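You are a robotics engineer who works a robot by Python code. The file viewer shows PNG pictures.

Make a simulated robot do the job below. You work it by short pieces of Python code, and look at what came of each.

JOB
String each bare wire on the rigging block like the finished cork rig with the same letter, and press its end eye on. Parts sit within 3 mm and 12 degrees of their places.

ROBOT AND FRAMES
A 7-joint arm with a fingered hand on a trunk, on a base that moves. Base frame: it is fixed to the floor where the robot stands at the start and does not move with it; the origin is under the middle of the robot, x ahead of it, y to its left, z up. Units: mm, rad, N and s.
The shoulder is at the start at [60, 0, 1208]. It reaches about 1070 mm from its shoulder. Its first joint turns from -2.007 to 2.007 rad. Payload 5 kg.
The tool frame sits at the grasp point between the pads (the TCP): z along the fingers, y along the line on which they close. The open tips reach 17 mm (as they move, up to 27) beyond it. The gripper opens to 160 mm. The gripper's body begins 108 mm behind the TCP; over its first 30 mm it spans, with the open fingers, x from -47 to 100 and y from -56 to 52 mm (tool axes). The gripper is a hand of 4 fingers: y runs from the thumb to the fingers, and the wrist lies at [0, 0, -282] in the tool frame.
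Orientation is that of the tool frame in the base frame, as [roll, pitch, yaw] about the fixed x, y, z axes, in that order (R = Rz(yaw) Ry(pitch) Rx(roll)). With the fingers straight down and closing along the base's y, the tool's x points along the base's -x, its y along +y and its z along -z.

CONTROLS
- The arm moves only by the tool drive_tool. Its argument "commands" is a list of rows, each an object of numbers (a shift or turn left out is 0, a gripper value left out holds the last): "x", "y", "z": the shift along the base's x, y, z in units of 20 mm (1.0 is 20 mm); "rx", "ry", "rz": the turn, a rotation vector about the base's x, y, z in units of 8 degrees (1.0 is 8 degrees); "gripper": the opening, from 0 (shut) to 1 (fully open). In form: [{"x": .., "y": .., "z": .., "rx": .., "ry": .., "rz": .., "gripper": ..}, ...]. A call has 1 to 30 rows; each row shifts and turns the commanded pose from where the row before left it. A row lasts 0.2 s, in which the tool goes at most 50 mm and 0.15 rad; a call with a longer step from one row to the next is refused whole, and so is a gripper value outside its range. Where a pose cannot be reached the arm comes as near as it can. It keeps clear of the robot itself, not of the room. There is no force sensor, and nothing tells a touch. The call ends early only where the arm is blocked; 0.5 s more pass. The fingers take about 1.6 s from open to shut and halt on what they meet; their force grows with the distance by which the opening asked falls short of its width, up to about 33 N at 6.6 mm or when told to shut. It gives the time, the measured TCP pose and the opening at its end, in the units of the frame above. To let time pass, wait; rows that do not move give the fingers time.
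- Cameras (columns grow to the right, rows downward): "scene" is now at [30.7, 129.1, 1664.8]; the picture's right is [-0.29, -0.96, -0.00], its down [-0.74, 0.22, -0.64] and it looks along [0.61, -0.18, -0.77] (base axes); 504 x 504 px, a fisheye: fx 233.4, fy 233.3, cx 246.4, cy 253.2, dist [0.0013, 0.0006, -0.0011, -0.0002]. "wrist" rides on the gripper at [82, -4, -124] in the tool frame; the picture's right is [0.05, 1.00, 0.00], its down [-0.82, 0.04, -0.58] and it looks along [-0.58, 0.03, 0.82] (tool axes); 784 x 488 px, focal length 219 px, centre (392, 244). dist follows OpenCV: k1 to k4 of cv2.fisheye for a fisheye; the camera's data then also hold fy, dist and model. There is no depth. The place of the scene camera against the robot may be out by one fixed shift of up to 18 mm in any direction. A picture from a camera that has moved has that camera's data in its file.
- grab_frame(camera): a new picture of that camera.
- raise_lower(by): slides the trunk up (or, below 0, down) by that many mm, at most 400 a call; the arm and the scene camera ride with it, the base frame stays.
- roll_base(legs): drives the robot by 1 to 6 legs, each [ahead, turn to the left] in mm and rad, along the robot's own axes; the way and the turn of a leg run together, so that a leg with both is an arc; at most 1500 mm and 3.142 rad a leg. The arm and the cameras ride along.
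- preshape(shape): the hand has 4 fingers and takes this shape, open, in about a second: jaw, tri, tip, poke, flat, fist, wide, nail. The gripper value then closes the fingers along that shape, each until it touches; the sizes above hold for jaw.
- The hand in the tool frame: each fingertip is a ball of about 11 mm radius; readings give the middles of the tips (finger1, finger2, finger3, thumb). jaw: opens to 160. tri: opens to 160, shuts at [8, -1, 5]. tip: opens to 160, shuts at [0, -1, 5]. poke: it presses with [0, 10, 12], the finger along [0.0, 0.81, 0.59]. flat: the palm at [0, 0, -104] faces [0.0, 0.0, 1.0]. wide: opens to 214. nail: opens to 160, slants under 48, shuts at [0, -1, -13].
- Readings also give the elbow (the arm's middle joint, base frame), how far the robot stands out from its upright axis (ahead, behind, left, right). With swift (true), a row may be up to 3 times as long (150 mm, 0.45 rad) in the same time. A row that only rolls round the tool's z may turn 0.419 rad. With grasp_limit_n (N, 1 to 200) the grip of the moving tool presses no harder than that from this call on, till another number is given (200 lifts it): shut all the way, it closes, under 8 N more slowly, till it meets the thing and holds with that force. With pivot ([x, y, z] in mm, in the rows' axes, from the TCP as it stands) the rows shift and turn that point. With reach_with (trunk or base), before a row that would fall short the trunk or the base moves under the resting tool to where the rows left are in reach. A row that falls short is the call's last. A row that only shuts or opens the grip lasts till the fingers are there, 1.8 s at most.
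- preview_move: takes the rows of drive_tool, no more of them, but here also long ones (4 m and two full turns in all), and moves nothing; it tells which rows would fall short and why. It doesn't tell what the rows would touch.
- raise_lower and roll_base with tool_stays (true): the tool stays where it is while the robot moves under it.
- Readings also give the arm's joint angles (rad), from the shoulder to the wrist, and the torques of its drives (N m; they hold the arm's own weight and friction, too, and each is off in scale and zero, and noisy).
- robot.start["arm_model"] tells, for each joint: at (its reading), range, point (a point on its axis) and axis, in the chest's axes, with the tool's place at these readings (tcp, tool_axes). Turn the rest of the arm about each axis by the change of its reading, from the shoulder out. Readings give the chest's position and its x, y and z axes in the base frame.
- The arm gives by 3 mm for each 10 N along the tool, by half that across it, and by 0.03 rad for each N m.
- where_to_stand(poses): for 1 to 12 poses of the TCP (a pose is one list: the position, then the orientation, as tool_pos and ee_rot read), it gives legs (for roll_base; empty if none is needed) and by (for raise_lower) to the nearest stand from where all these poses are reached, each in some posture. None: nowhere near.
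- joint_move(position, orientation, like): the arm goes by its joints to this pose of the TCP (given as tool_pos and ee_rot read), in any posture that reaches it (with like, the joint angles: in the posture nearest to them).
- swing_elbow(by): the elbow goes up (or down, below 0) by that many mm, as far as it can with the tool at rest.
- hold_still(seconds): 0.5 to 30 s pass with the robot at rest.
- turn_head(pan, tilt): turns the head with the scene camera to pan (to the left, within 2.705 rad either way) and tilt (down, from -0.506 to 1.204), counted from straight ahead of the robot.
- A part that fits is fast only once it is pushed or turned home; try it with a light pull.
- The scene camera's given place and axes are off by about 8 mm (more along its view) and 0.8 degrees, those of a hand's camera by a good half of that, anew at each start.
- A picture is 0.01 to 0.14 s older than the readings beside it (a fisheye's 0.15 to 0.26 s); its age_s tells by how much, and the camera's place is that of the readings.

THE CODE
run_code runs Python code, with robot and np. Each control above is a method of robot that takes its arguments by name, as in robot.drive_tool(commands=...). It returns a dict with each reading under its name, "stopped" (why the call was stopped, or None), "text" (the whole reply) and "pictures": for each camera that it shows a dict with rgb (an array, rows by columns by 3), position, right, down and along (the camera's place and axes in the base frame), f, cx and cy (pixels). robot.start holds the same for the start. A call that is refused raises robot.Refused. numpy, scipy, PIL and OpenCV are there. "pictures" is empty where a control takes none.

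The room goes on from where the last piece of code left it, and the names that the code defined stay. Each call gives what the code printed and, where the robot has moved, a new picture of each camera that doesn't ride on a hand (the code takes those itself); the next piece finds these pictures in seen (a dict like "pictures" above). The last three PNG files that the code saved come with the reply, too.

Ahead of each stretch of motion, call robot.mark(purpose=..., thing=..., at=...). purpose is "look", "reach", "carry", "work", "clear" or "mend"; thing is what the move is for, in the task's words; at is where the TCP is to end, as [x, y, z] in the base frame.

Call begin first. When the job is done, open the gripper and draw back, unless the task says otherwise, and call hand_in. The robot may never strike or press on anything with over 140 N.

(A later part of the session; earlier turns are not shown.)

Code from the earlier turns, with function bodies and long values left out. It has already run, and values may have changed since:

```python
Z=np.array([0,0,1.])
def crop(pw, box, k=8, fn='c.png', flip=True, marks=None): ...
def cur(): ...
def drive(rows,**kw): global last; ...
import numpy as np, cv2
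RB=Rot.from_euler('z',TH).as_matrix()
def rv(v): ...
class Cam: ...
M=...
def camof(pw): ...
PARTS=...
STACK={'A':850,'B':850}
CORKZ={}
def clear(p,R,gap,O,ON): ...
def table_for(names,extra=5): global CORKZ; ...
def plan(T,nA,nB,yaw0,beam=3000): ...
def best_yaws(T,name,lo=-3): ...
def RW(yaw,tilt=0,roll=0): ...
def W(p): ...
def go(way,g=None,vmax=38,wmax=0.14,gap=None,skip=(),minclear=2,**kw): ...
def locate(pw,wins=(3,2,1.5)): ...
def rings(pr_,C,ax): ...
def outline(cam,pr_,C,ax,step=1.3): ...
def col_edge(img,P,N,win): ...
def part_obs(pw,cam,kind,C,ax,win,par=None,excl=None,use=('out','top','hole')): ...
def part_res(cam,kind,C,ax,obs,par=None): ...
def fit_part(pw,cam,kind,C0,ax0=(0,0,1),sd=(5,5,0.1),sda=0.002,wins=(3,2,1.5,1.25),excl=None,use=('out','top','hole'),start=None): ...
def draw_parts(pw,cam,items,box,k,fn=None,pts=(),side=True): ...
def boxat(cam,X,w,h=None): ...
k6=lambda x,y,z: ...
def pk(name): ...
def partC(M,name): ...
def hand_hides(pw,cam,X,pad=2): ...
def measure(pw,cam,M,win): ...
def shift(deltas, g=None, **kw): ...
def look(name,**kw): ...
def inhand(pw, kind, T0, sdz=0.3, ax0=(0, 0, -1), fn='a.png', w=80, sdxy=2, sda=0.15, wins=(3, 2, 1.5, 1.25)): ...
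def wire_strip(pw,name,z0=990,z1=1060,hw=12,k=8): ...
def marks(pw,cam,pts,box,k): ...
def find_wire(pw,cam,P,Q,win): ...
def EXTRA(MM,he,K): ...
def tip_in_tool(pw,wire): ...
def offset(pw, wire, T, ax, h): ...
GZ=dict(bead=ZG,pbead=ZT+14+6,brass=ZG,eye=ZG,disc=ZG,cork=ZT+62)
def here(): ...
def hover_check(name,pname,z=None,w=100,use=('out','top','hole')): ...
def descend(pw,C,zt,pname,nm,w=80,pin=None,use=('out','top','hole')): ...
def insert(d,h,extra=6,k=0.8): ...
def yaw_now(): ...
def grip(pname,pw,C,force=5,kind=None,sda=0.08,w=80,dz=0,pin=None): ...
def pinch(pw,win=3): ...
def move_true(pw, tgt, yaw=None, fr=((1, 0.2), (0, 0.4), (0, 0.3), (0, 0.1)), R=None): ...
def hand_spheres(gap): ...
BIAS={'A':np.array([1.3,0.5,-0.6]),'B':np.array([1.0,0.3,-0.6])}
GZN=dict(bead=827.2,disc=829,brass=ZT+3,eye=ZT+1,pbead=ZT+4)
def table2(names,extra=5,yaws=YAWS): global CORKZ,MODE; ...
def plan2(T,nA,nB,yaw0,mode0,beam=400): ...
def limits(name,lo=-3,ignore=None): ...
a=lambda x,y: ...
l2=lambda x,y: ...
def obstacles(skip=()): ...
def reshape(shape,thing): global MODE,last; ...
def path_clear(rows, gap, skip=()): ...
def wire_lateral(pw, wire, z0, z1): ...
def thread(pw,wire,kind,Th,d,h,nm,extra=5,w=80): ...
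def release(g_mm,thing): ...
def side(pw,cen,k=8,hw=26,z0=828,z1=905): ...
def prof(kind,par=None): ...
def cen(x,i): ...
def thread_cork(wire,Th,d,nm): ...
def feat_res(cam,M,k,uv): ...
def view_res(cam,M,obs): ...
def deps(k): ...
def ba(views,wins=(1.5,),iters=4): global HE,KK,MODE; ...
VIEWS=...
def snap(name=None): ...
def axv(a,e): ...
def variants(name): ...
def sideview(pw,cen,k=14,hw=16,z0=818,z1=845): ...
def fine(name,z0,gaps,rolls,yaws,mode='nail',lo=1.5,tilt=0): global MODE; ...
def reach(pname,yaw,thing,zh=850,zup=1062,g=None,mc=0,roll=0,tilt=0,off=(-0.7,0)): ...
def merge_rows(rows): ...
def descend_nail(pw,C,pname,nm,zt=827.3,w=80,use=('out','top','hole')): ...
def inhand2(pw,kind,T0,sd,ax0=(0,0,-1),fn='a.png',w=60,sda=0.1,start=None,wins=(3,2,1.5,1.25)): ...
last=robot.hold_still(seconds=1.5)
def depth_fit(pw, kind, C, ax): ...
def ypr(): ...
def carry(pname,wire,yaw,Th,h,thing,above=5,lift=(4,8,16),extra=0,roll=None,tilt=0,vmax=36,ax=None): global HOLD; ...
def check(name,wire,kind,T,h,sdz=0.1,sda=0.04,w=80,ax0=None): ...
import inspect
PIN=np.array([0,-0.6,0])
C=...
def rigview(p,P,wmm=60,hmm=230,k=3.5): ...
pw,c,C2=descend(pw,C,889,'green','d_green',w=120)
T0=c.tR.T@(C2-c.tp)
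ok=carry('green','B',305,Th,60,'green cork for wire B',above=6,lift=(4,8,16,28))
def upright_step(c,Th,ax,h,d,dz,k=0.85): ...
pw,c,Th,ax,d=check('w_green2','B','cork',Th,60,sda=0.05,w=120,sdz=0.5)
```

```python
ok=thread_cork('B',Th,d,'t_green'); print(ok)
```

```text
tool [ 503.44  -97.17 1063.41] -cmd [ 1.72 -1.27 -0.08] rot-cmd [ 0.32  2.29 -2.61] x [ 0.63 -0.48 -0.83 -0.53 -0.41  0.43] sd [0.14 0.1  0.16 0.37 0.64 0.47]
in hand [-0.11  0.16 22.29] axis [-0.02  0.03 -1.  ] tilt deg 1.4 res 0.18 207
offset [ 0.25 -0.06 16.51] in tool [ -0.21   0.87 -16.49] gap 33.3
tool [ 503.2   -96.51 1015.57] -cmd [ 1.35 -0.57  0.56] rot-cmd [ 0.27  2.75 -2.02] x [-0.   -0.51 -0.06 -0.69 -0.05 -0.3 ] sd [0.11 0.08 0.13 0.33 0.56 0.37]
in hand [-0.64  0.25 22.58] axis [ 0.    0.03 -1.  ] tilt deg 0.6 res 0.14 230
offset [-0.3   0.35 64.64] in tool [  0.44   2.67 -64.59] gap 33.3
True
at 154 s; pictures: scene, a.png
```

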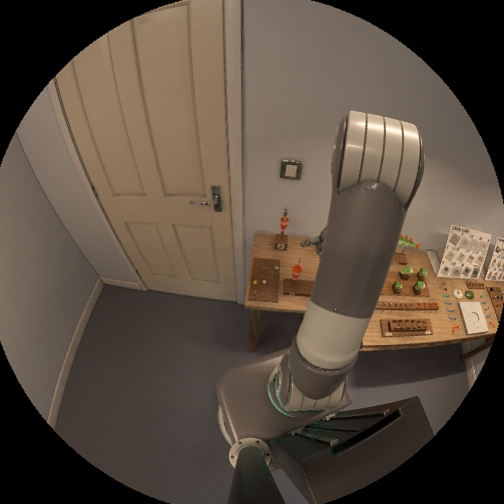

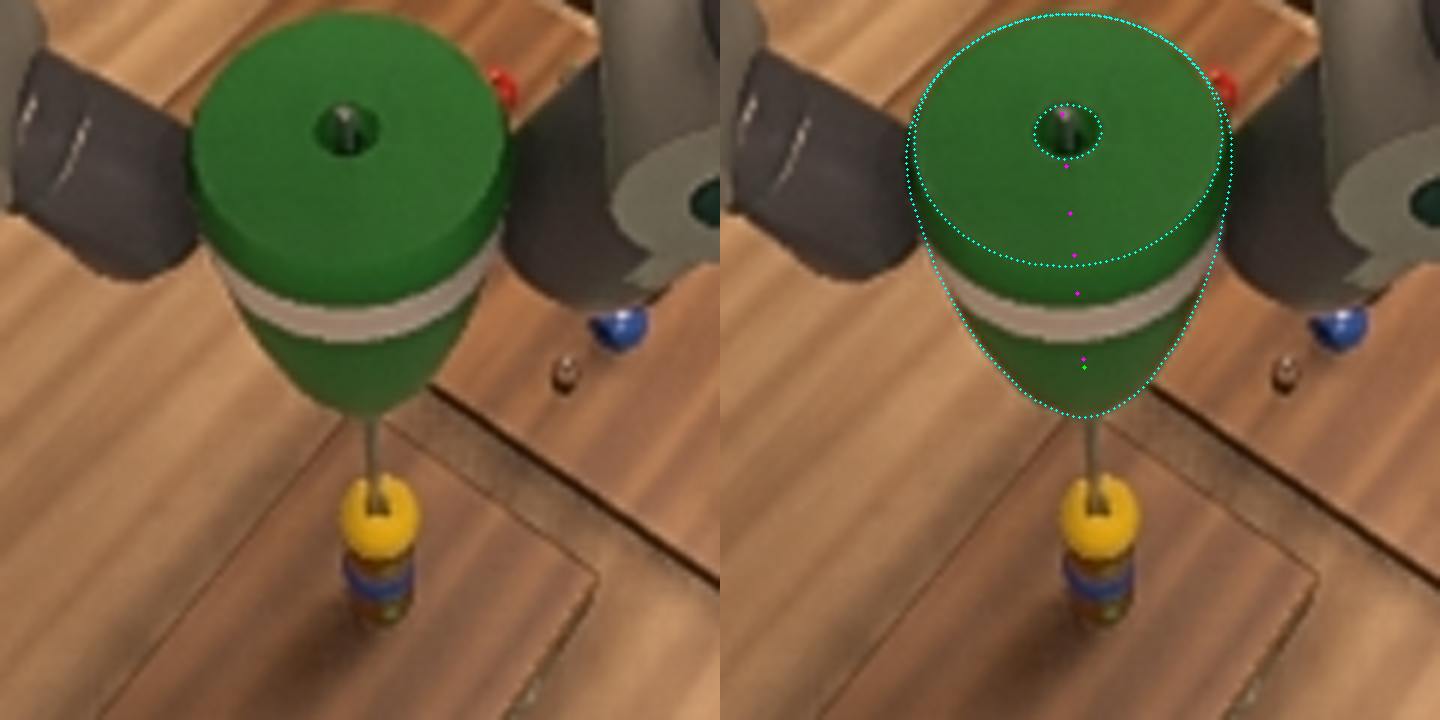

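```python
STACK['B']+=60; CORKZ['B']=STACK['B']; print(STACK,CORKZ,GZN,GZ)
MODE='nail'; O,ON=obstacles(()); 
k=np.linalg.norm(O[:,:2]-M['tB'][:2],axis=1)>19; print([clear(here(),RB.T@cur()[1],g,O[k],[n for n,a in zip(ON,k) if a]) for g in (60,100,130,160)]); MODE='tip'
fine('discL',828.6,(30,24,18),(0,-3),range(35,376,5),lo=2.5)
fine('yelL2',835.3,(20,10),(0,-3),range(35,376,5),lo=2.5)
fine('wh2',827.3,(17,10),(0,-3),range(35,376,5),lo=0.5)
```

```text
{'A': 965, 'B': 965} {'A': 965, 'B': 965} {'bead': 827.2, 'disc': 829, 'brass': 830.8, 'eye': 828.8, 'pbead': 831.8} {'bead': 846.8, 'pbead': 847.8, 'brass': 846.8, 'eye': 846.8, 'disc': 846.8, 'cork': 889.8}
[(np.float64(46.072927406184576), 'splay', 'wireA'), (np.float64(46.072927406184576), 'splay', 'wireA'), (np.float64(46.072927406184576), 'splay', 'wireA'), (np.float64(46.072927406184576), 'splay', 'wireA')]
discL 0 305:5.1(spl-rig) 310:10.4(thu-block) 315:7.8(fin-peg) 320:4.3(fin-peg)
discL -3 305:5.3(spl-rig) 310:8.1(thu-block) 315:8.9(fin-peg) 320:5.6(fin-peg)
yelL2 0 40:2.5(thu-wh2) 45:4.5(thu-wh2) 50:6.4(thu-wh2) 55:7.1(thu-peg) 60:8.3(thu-peg) 65:8.8(thu-peg) 70:5.8(thu-peg) 75:3.3(thu-peg) 105:3.3(thu-peg) 110:5.9(thu-peg) 115:8.9(thu-peg) 120:11.5(fin-peg) 125:10.9(fin-peg) 130:10.7(fin-peg) 135:11.2(fin-peg) 140:10.8(spl-block) 220:2.6(spl-discL) 225:6.2(fin-wh2) 250:3.9(spl-discL) 255:3.4(thu-peg) 285:3.4(thu-peg) 290:5.9(thu-peg) 295:9.0(thu-peg) 300:8.5(thu-peg) 305:7.4(thu-peg) 310:7.2(thu-peg) 315:8.0(thu-peg) 320:9.3(thu-peg) 325:10.7(thu-peg) 330:8.3(thu-peg) 335:5.7(thu-peg) 340:3.4(thu-peg)
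yelL2 -3 45:3.6(thu-wh2) 50:4.7(thu-peg) 55:5.0(thu-peg) 60:6.3(thu-peg) 65:7.6(thu-peg) 70:4.3(thu-peg) 110:4.4(thu-peg) 115:7.7(thu-peg) 120:11.0(thu-peg) 125:13.4(fin-peg) 130:13.2(fin-peg) 135:13.7(fin-peg) 140:12.6(spl-block) 145:3.5(spl-block) 215:3.8(spl-block) 220:5.7(fin-wh2) 225:7.3(fin-wh2) 230:5.5(spl-peg) 245:7.9(thu-peg) 250:4.5(thu-peg) 290:4.4(thu-peg) 295:7.8(thu-peg) 300:6.5(thu-peg) 305:5.3(thu-peg) 310:5.0(thu-peg) 315:5.9(thu-peg) 320:7.3(thu-peg) 325:9.5(thu-peg) 330:7.6(thu-peg) 335:4.9(thu-peg)
wh2 0 
wh2 -3 
at 154 s; pictures: none, as the robot has not moved
```

```python
reshape('nail','green cork for wire B')
PIN=np.array([0.6,-1.1,0])
ok=reach('discL',312,'disc for wire A',zh=850,g=30/160,roll=-2)
if ok: pw,c,C=hover_check('h_discL','discL',w=90)
```

```text
159.7 None [ 503.44  -96.02 1016.1 ] [ 501.84  -95.94 1015.01]
14 (np.float64(10.169587538640751), 'thumb', 'wireA', array([ 579.,   30., 1040.])) every row is in reach
tcpB [604.43  71.52 850.  ] rot [3.108, 0.002, 1.893] gap 30.1 q [0.202, 0.822, -0.168, 1.785, 0.126, 0.613, -1.038] t 157.7
tool [605.76  70.34 851.05] -cmd [ 1.34 -1.18  1.05] rot-cmd [ 3.22 -0.22  1.14] x [ 0.11 -0.39  0.63 -0.1   3.47 -1.06] sd [0.07 0.04 0.08 0.33 0.69 0.37]
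part [605.1   71.63 830.05] moved [-0.03  0.11  0.  ] res 0.16 77 in tool [ 1.41 -0.3  21.  ] pinch (array([ 0.54, -0.36]), np.float64(31.11615725285904))
at 158 s; pictures: scene, a.png
```

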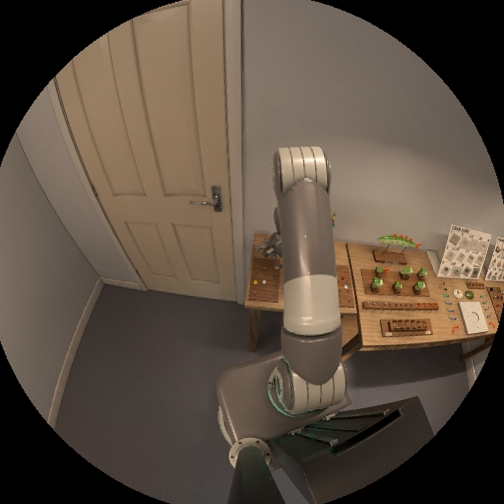

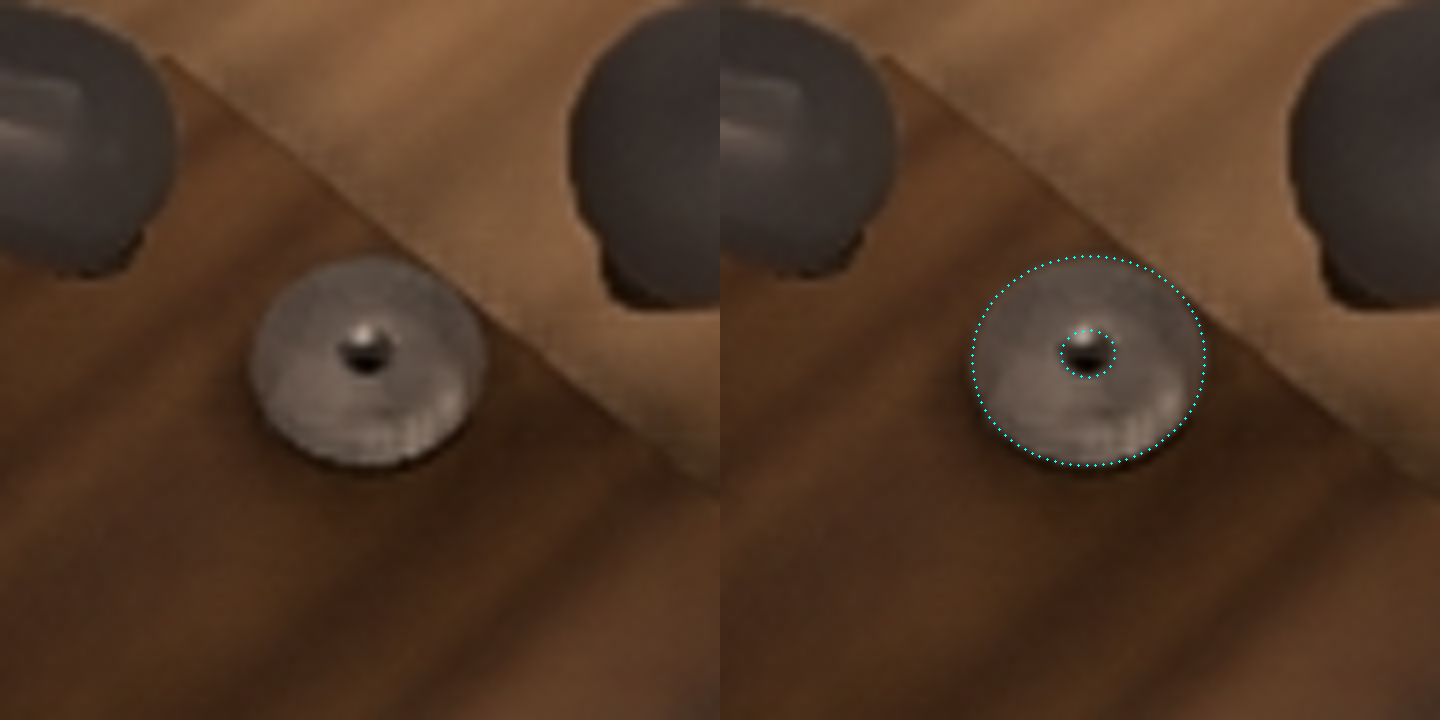

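```python
print(last['fingertips'],last['finger_gap'])
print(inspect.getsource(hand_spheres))
for n in ('n2','h7','g7','l7b','h3','g3'):
    v=VIEWS[n] if isinstance(VIEWS,dict) else None
    print(n,v.get('gap'),v.get('tips'),v.get('mode'))
print([k for k in pw.keys()])
crop(pw,(270,190,510,350),k=6,fn='a.png');
```

```text
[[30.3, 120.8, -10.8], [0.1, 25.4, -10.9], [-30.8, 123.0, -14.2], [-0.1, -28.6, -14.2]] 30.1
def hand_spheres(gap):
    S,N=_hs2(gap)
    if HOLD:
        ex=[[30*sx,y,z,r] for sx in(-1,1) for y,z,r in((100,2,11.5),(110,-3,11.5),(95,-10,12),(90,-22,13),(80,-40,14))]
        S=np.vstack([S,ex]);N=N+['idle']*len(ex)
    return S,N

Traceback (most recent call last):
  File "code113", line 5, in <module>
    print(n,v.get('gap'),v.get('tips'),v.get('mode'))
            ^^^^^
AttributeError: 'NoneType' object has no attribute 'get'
at 158 s; pictures: none, as the robot has not moved
```

```python
print(list(pw.keys()))
for v in VIEWS:
    if v.get('mode')=='nail' or v['name'] in('n2','t3'): print(v['name'],v.get('gap'),v.get('tips'),v.get('mode'))
crop(pw,(270,190,510,350),k=6,fn='a.png');
```

```text
['position', 'right', 'down', 'along', 'f', 'cx', 'cy', 'age_s', 'rgb', 'tcp', 'rot', 'gap', 'tips', 'name', 'cmd', 'q', 'mode', 'img', 'prior', 'x', 'gone', 'zwA', 'zwB', 'obs', 'sd']
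n2 21.9 [[ 29.6 125.  -15.2]
 [ -1.2  21.5 -11.5]
 [-30.1 125.3 -14.6]
 [  0.3 -24.6 -14.8]] nail
t3 8.6 [[ 30.2 109.6  -3.6]
 [ -0.4  13.8 -12.2]
 [-29.6 111.7  -3.9]
 [  0.6 -18.4 -14. ]] nail
h7 17.1 [[ 30.  124.9 -15.1]
 [  0.1  18.2 -12.2]
 [-29.3 125.1 -14.8]
 [ -0.2 -21.1 -13.9]] nail
g7 17.0 [[ 30.  124.9 -15.1]
 [  0.1  18.2 -12.2]
 [-29.3 125.1 -14.8]
 [ -0.2 -21.1 -13.9]] nail
l7b 7.8 [[ 29.8 110.4  -4.1]
 [  0.3  13.2 -11.6]
 [-30.  111.   -3.8]
 [  0.3 -16.3 -13.7]] nail
at 158 s; pictures: a.png
```

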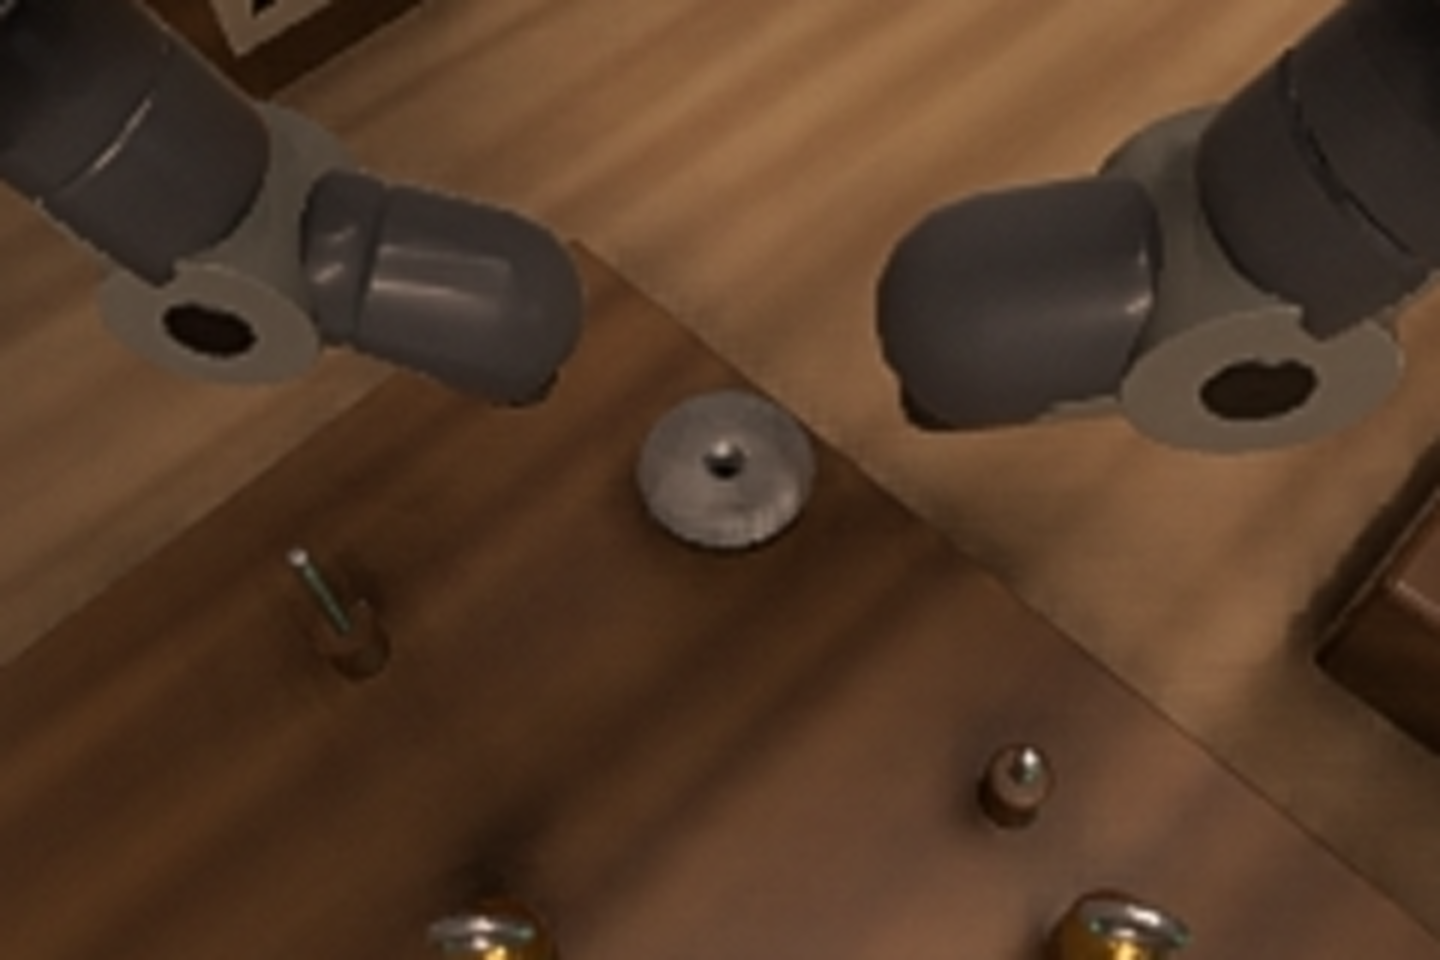

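```python
def descend_nail2(pw,C,pname,nm,zt,g=None,w=80,use=('out','top','hole'),pin=None):
    c=camof(pw); T=(PIN if pin is None else pin).copy(); T[2]=zt-C[2]
    tgt=np.r_[(C-c.tR@T)[:2],zt]; d=tgt-c.tp
    shift([(d[0],d[1],d[2]*0.2),(0,0,d[2]*0.4),(0,0,d[2]*0.28),(0,0,d[2]*0.12)],g=g)
    PARTS[pname]=(PARTS[pname][0],C.copy())
    return hover_check(nm,pname,w=w,use=use)
pw,c,C2=descend_nail2(pw,C,'discL','d_discL',828.3,g=25/160,pin=np.array([0.3,-0.8,0]))
print(last['fingertips'],last['finger_gap'])
```

```text
tool [605.48  72.16 828.04] -cmd [ 0.87 -1.    0.79] rot-cmd [ 2.09 -1.43  1.18] x [-0.36 -1.19  0.   -1.11  1.19 -1.11] sd [0.05 0.04 0.06 0.32 0.76 0.28]
part [605.21  71.62 830.04] moved [ 0.11 -0.01 -0.01] res 0.25 86 in tool [-0.23 -0.49 -2.01] pinch (array([0.95, 0.29]), np.float64(24.689673382088678))
[[30.1, 123.9, -15.1], [-0.2, 23.1, -11.4], [-30.0, 119.3, -10.6], [0.1, -24.6, -14.1]] 24.2
at 159 s; pictures: scene, a.png
```

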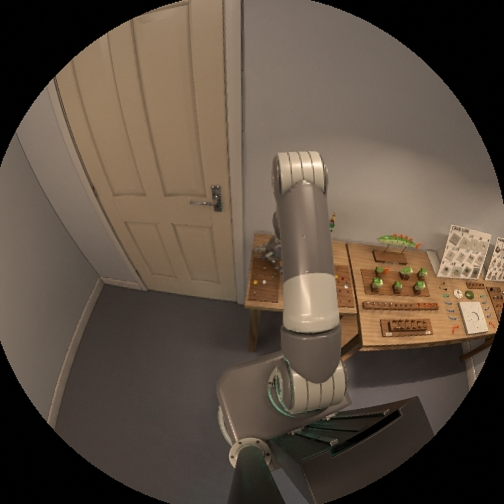

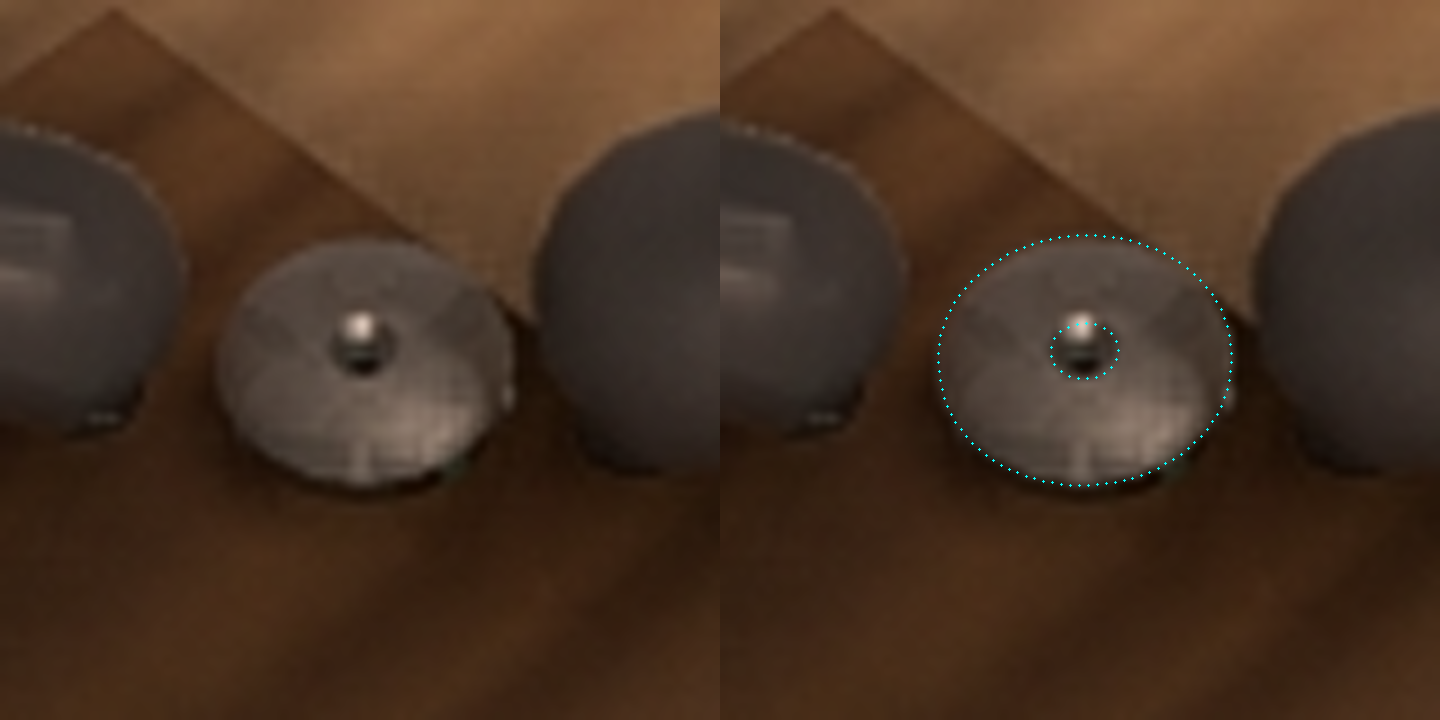

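```python
Th,ax=grip('discL',pw,C2,force=5,pin=np.array([0.1,-0.6,0]),sda=0.15)
```

```text
gap 13.2 [0.3, 15.3, -12.1] [-0.3, -21.0, -14.6]
tool [605.95  72.35 828.27] -cmd [ 1.34 -0.81  1.02] rot-cmd [ 2.29 -1.57  0.88] x [-0.04 -1.    0.09  0.23  1.75 -0.96] sd [0.06 0.04 0.06 0.33 0.78 0.27]
expected [-0.06 -0.98 -1.8 ]
in hand [ 0.03 -1.22 -1.81] axis [-0.03  0.04 -1.  ] tilt deg 2.8 res 0.14 55
at 160 s; pictures: scene, b.png
```

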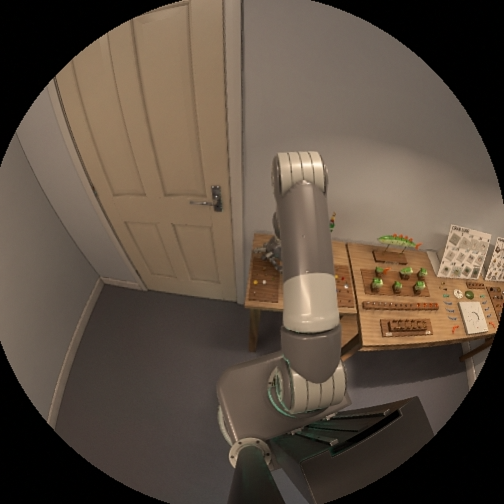

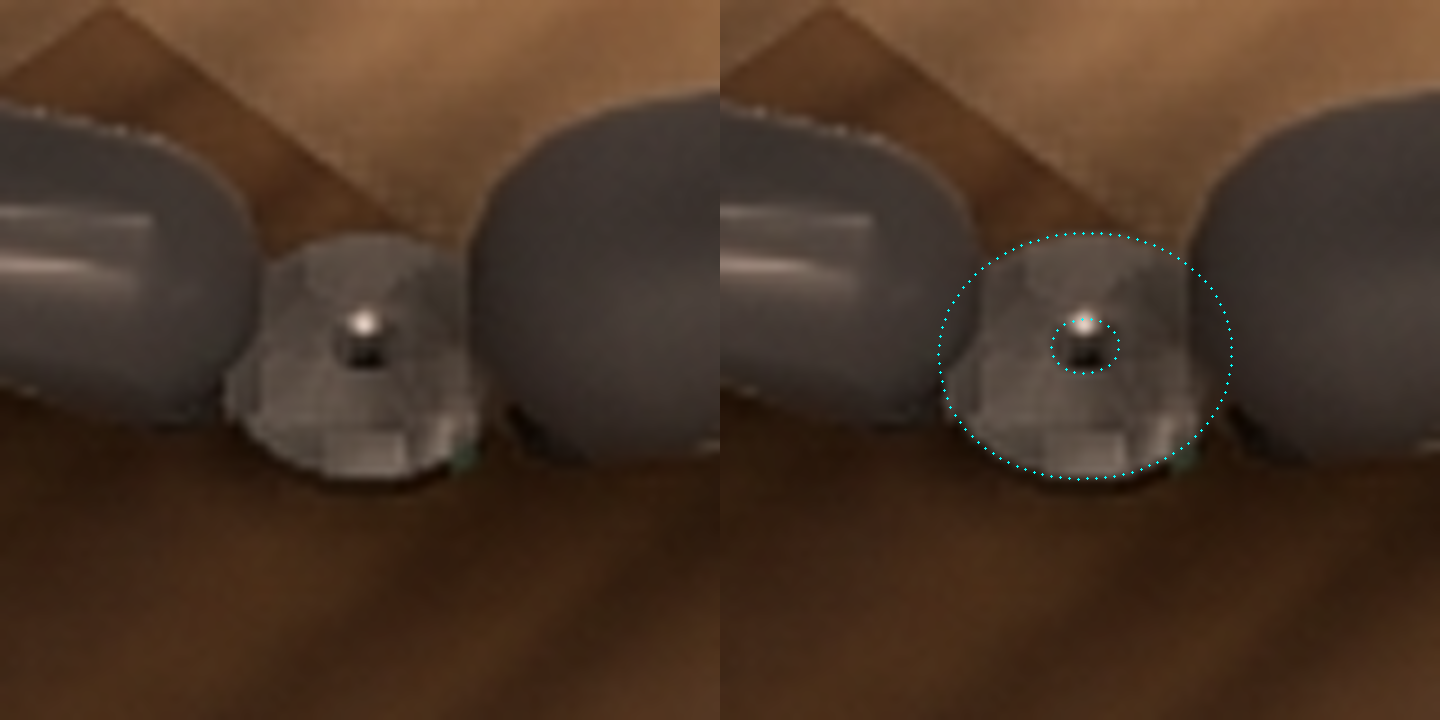

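```python
robot.mark(purpose='carry',thing='disc for wire A',at=list(map(float,W(M['tA']+[0,0,-8]))))
shift([(0,0,5),(0,0,8),(0,0,8),(0,0,8)])
print(last['finger_gap'],last['fingertips'])
pw,c=look('l_discL',gone={'discL'}); Th2,ax=inhand2(pw,'disc',Th,(2,2,2),w=70,sda=0.2)
```

```text
12.8 [[30.1, 99.5, 2.1], [-0.1, 16.7, -12.3], [-30.4, 99.5, 2.2], [-0.3, -21.0, -14.6]]
tool [606.08  71.   858.18] -cmd [ 1.48 -2.16  1.93] rot-cmd [1.8  0.12 1.17] x [ 0.2  -1.31  0.69  1.91  2.21 -0.93] sd [0.09 0.05 0.09 0.36 0.78 0.4 ]
in hand [ 0.63 -1.31 -2.33] axis [-0.06  0.02 -1.  ] res 0.15 50
at 162 s; pictures: scene, a.png
```

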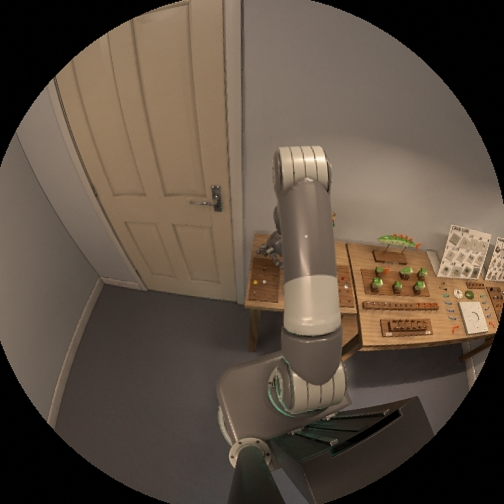

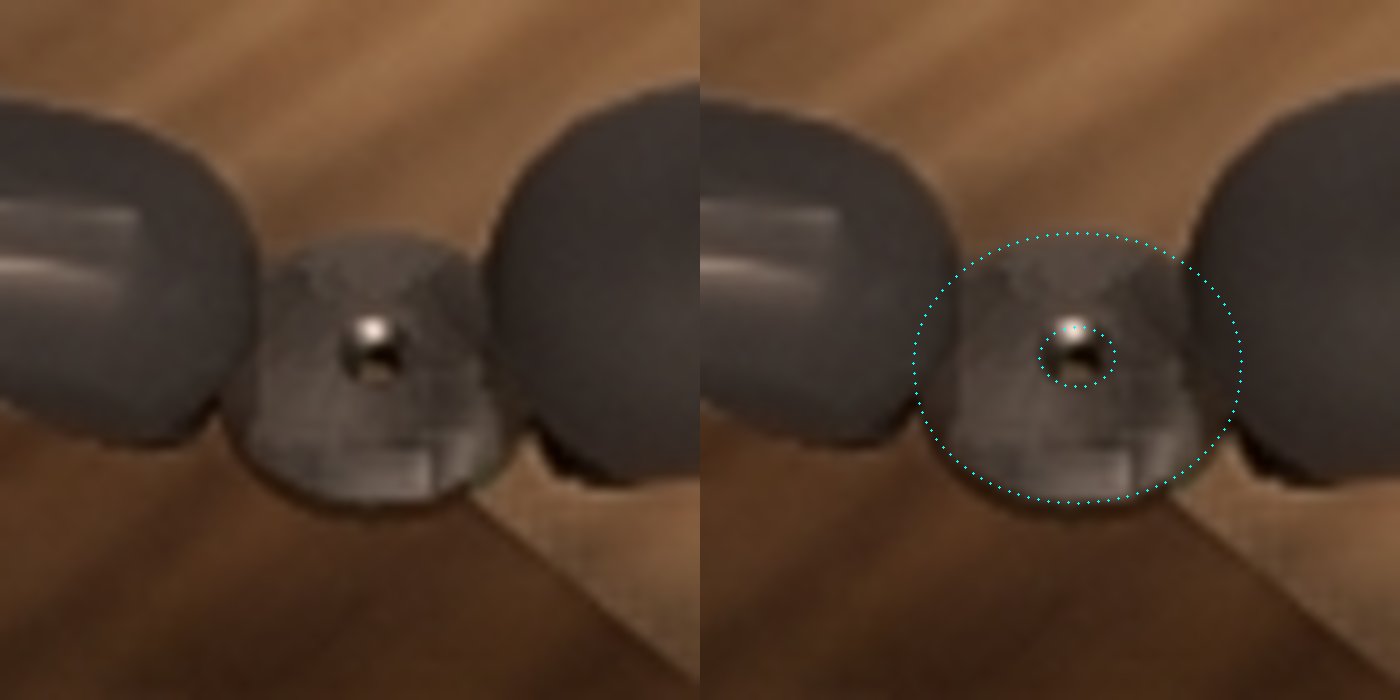

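```python
Th=np.array([0.3,-1.25,-1.9]); BIAS['A']=np.array([1.4,0,-0.3])
ok=carry('discL','A',312,Th,4.8,'disc for wire A',lift=(10,),above=5,vmax=32)
if ok: pw,c,Th,ax,d=check('w_discL','A','disc',Th,4.8,sda=0.1,sdz=0.2); print(wire_lateral(pw,'A',985,1010))
```

```text
14 (np.float64(13.605622146670804), 'thumb', 'corkA', array([603.,  72., 912.])) every row is in reach
tcpB [ 504.5     4.32 1033.49] rot [3.107, 0.001, 1.894] gap 12.7 q [0.227, 0.29, -0.271, 2.098, -0.082, 0.871, -1.145] t 164.7
tool [ 505.91    3.34 1034.93] -cmd [ 1.4  -0.98  1.44] rot-cmd [ 2.41 -1.16 -0.65] x [ 0.12 -0.73  0.16 -1.03 -0.23  0.67] sd [0.18 0.17 0.14 0.56 0.79 0.39]
in hand [ 0.89 -1.25 -1.89] axis [ 0.06  0.02 -1.  ] tilt deg 3.6 res 0.14 56
offset [ 0.27  0.63 -6.73] in tool [0.29 0.41 6.75] gap 12.7
(0.670490175987045, -0.07339110807119173, 0.046918105727763615, array([-0.68, -0.73,  0.  ]))
at 165 s; pictures: scene, a.png
```

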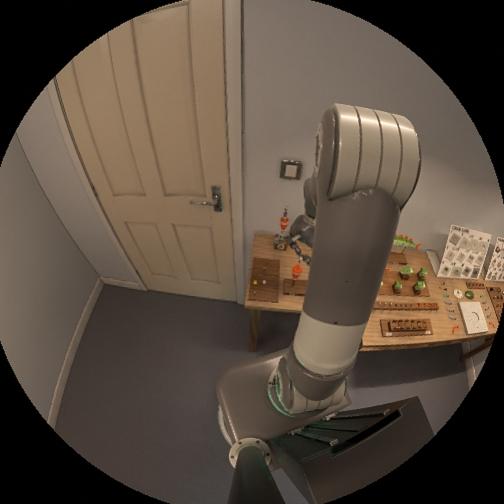

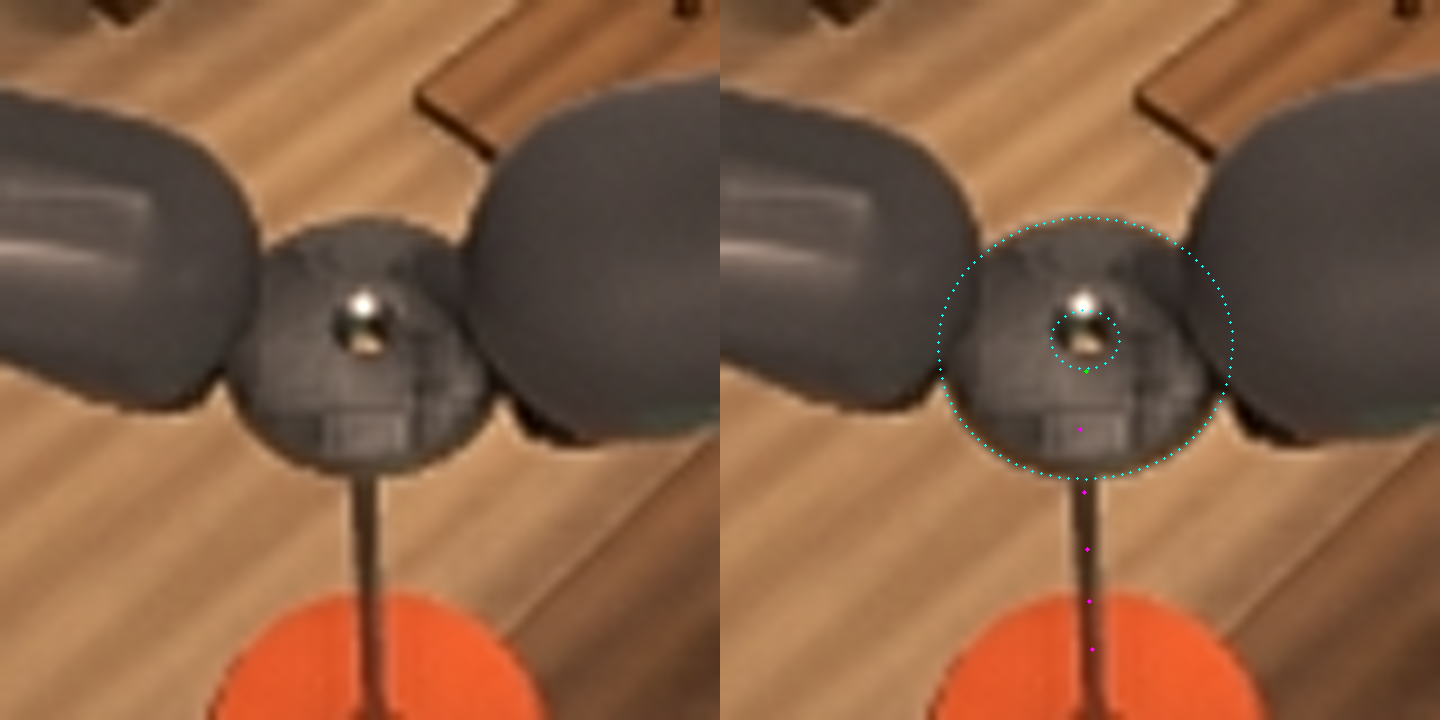

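```python
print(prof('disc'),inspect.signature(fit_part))
_prof_old=prof
DISC=dict(z0=-1.2,z1=1.2,zh=2.4,R=10.9,rh=2.6)
def prof(kind,par=None):
    if kind=='disc': 
        D=DISC; return dict(out=np.array([[D['z0'],D['R']],[D['z1'],D['R']]]),top=np.array([[D['z1'],D['R']]]),hole=np.array([[D['zh'],D['rh']]]))
    return _prof_old(kind,par)
Th,ax=inhand(pw,'disc',np.array([0,-1.25,-1.9]),sdz=0.1,sda=0.1,ax0=tuple((RB.T@cur()[1]).T@Z),w=45,fn='a.png')
d=offset(pw,'A',Th,ax,4.8); print(d,c.tR.T@d)
ims=[]
for v in VIEWS:
    cc=camof(v)
    for nm in ('discL','discR'):
        P=PARTS[nm][1]; dd=P-cc.o; el=np.degrees(np.arcsin(-dd[2]/np.linalg.norm(dd))); uv=cc.pr(P[None])[0]
        if 10<uv[0]<774 and 10<uv[1]<478 and el<42 and not hand_hides(v,cc,cc.ray(uv[None]),0)[0]: print(v['name'],nm,round(el),round(np.linalg.norm(dd)),uv.round())
```

```text
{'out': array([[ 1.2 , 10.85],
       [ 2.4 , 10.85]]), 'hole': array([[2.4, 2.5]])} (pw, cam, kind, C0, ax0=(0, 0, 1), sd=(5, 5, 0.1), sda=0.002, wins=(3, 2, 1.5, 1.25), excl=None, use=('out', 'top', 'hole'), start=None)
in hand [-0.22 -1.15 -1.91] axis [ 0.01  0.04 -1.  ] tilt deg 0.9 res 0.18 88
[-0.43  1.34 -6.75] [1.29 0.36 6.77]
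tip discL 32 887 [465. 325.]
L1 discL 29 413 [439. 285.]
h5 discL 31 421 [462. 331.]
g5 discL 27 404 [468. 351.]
at 165 s; pictures: a.png
```

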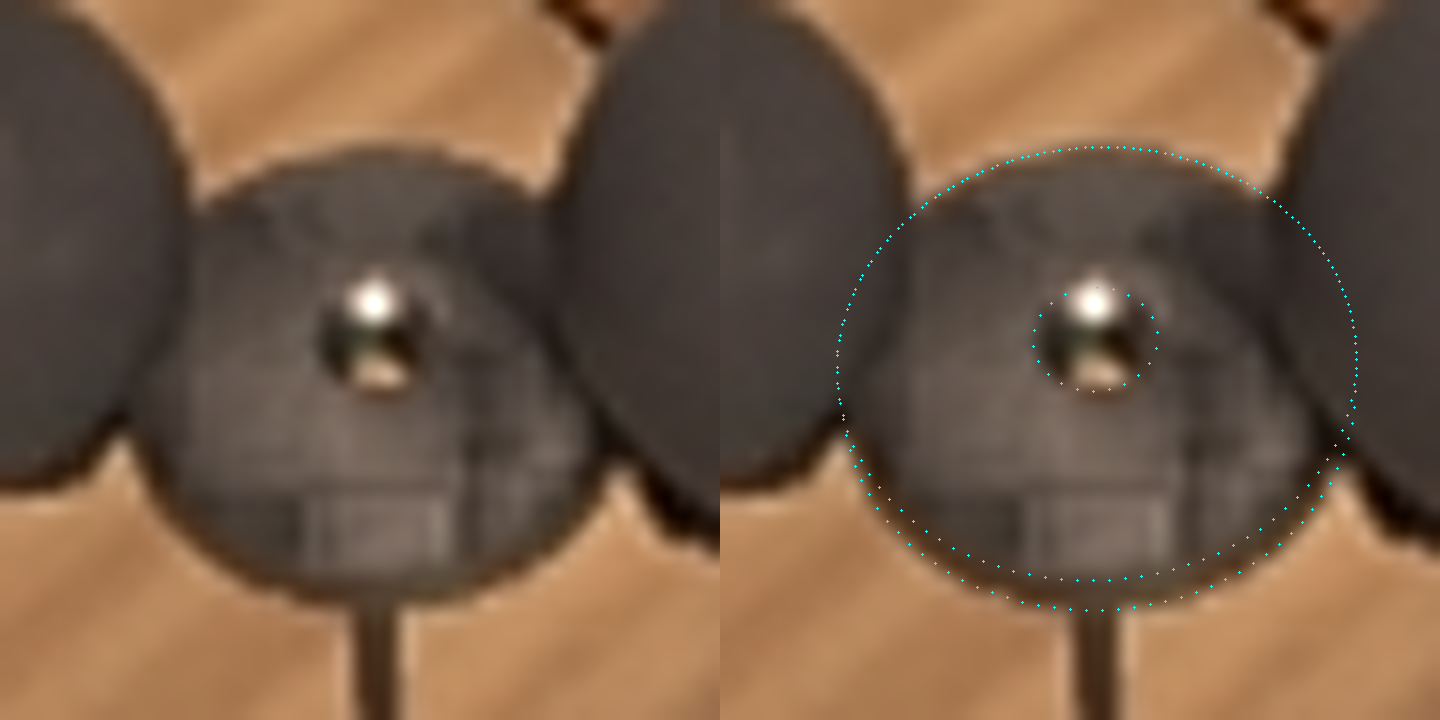

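```python
ok=thread(pw,'A','disc',Th,d,4.8,'t_discL',extra=7,w=60)
```

```text
lateral -1.27 -0.04 d [-0.43  1.34 -6.75]
trim first
tool [ 506.31    3.96 1029.64] -cmd [ 2.15 -1.43  0.4 ] rot-cmd [ 2.85 -0.82 -0.47] x [ 0.19 -0.97 -0.07 -0.67 -0.11 -0.23] sd [0.18 0.17 0.14 0.58 0.8  0.38]
in hand [-0.22 -1.18 -1.91] axis [ 0.01  0.04 -1.  ] tilt deg 0.9 res 0.17 89
offset [-0.82  0.73 -1.47] in tool [ 1.09 -0.17  1.46] gap 12.7
tool [ 505.27    4.52 1016.51] -cmd [ 1.76 -1.45  0.54] rot-cmd [ 3.51 -0.3  -0.75] x [ 0.13 -0.89 -0.11 -0.78  0.99 -0.8 ] sd [0.1  0.16 0.13 0.57 0.56 0.35]
in hand [-0.17 -1.15 -1.92] axis [ 0.02  0.04 -1.  ] tilt deg 1.0 res 0.14 86
offset [ 0.23  0.12 11.66] in tool [ -0.06   0.62 -11.64] gap 12.7
threaded
at 166 s; pictures: scene, a.png, thr.png
```

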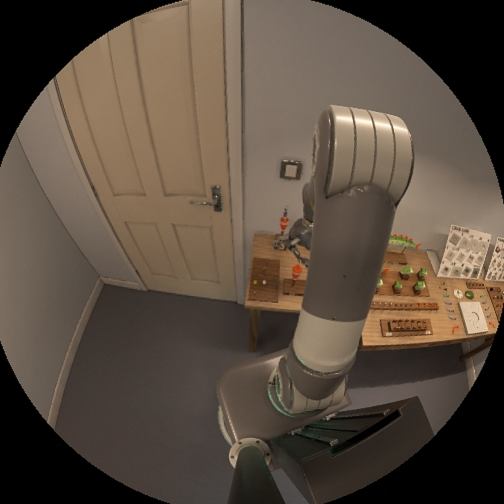

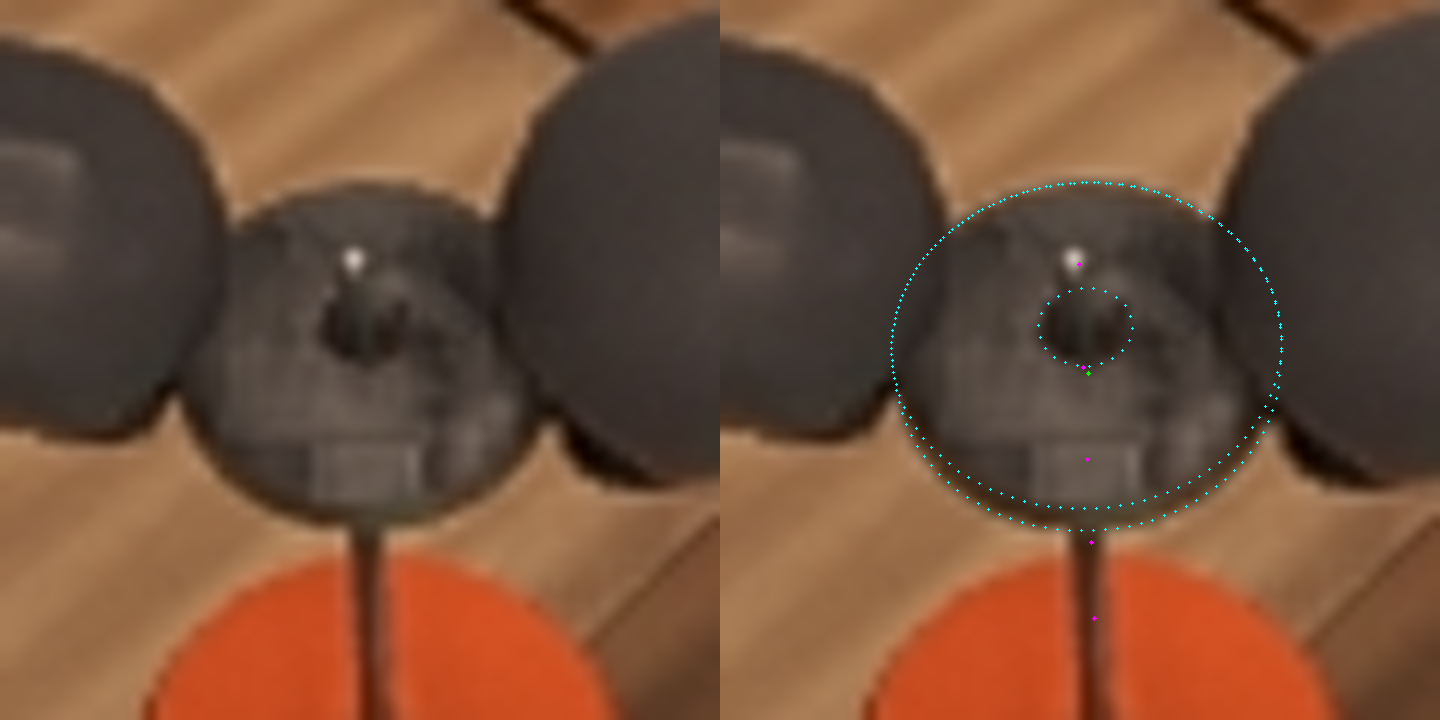

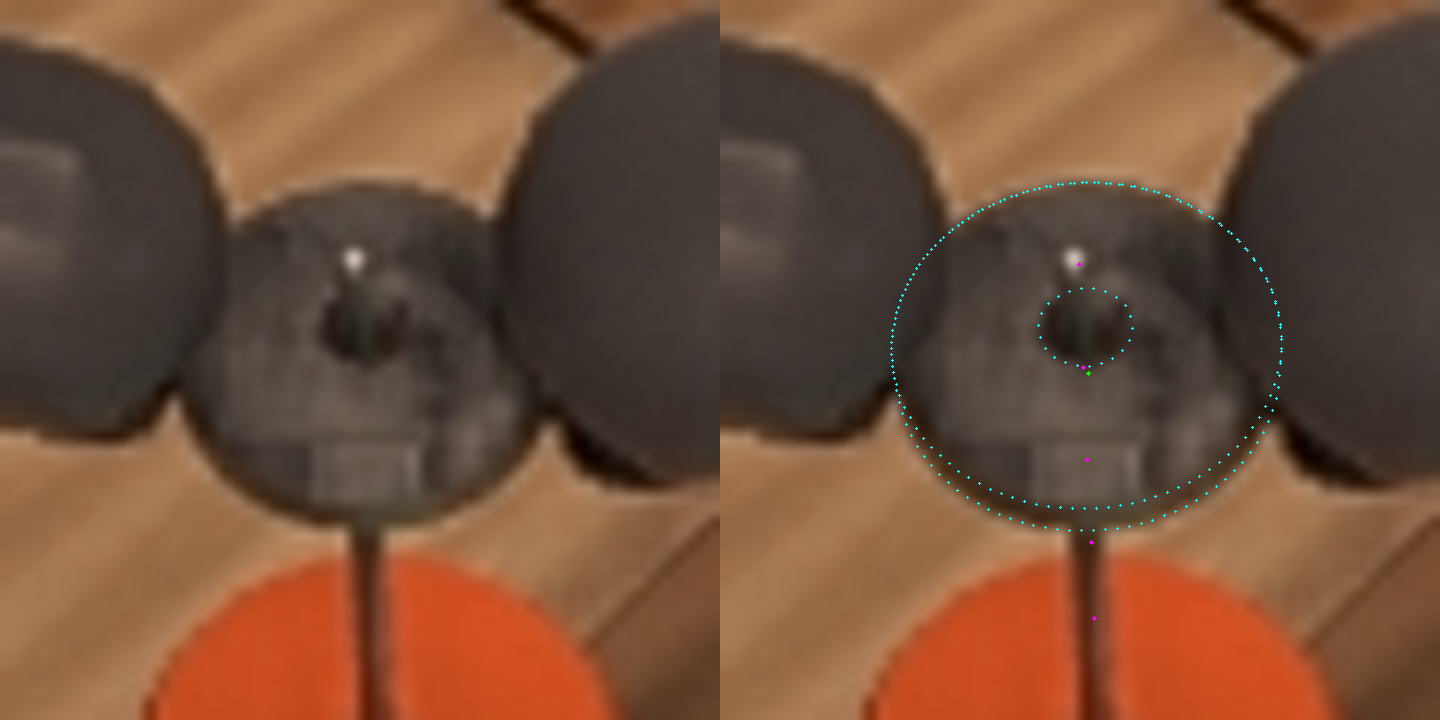

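```python
release(28,'disc for wire A'); STACK['A']+=4.8
pw,c=look('r_discL'); crop(pw,(300,190,480,370),k=5,fn='b.png')
fine('yelL2',828.9,(20,10),(0,-3),range(270,376,5),lo=0.5)
```

```text
gap 27.7
tool [ 504.96    4.07 1016.77] -cmd [ 1.46 -1.9   0.81] rot-cmd [ 2.44 -0.32 -0.82] x [-0.03 -1.22 -0.04 -0.76  1.18 -0.68] sd [0.11 0.13 0.13 0.49 0.6  0.35]
yelL2 0 290:2.0(thu-peg) 295:5.7(thu-peg) 300:5.0(thu-peg) 305:3.6(thu-peg) 310:3.3(thu-peg) 315:4.3(thu-peg) 320:6.0(thu-peg) 325:8.2(thu-peg) 330:5.7(thu-peg) 335:2.6(thu-peg)
yelL2 -3 290:1.1(thu-peg) 295:5.0(thu-peg) 300:3.0(thu-peg) 305:1.3(thu-peg) 310:1.0(thu-peg) 315:2.1(thu-peg) 320:4.5(thu-peg) 325:7.0(thu-peg) 330:5.4(thu-peg) 335:2.2(thu-peg)
at 168 s; pictures: scene, b.png
```

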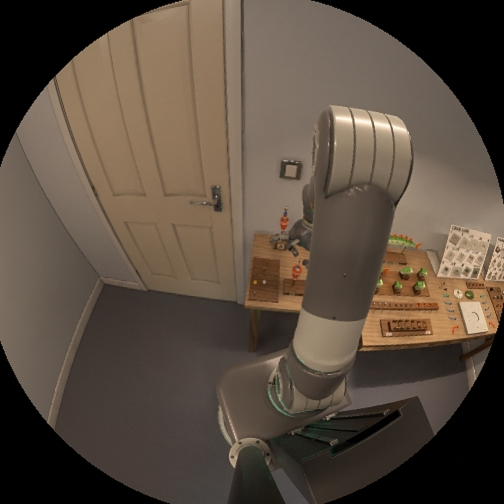

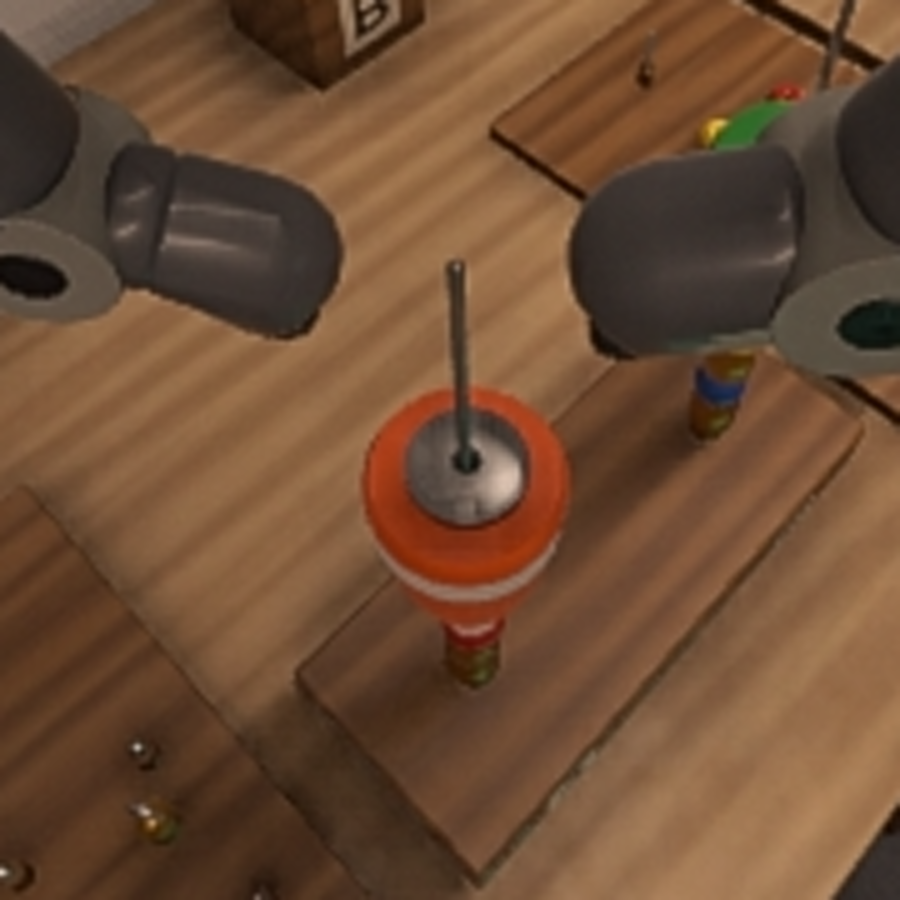

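```python
ok=reach('yelL2',297,'yellow bead for wire A',zh=856,g=20/160,roll=-1)
if ok: pw,c,C=hover_check('h_yelL2','yelL2',w=90)
```

```text
12 (np.float64(23.157184496897322), 'thumb', 'peg', array([505., 159., 856.])) every row is in reach
tcpB [505.04 158.67 856.  ] rot [3.122, 0.004, 1.635] gap 17.7 q [-0.016, 0.696, -0.159, 2.053, 0.154, 0.454, -0.532] t 170.7
tool [506.69 157.13 857.28] -cmd [ 1.65 -1.54  1.28] rot-cmd [-2.56 -4.46 -2.67] x [-0.18 -0.74  0.41 -0.62 -1.06 -0.81] sd [0.08 0.07 0.11 0.55 0.9  0.71]
part [505.72 158.08 841.66] moved [-0.03 -0.59  0.01] res 0.33 80 in tool [ 1.36 -0.75 15.6 ] pinch (array([ 0.22, -0.08]), np.float64(19.720267992684384))
at 171 s; pictures: scene, a.png
```

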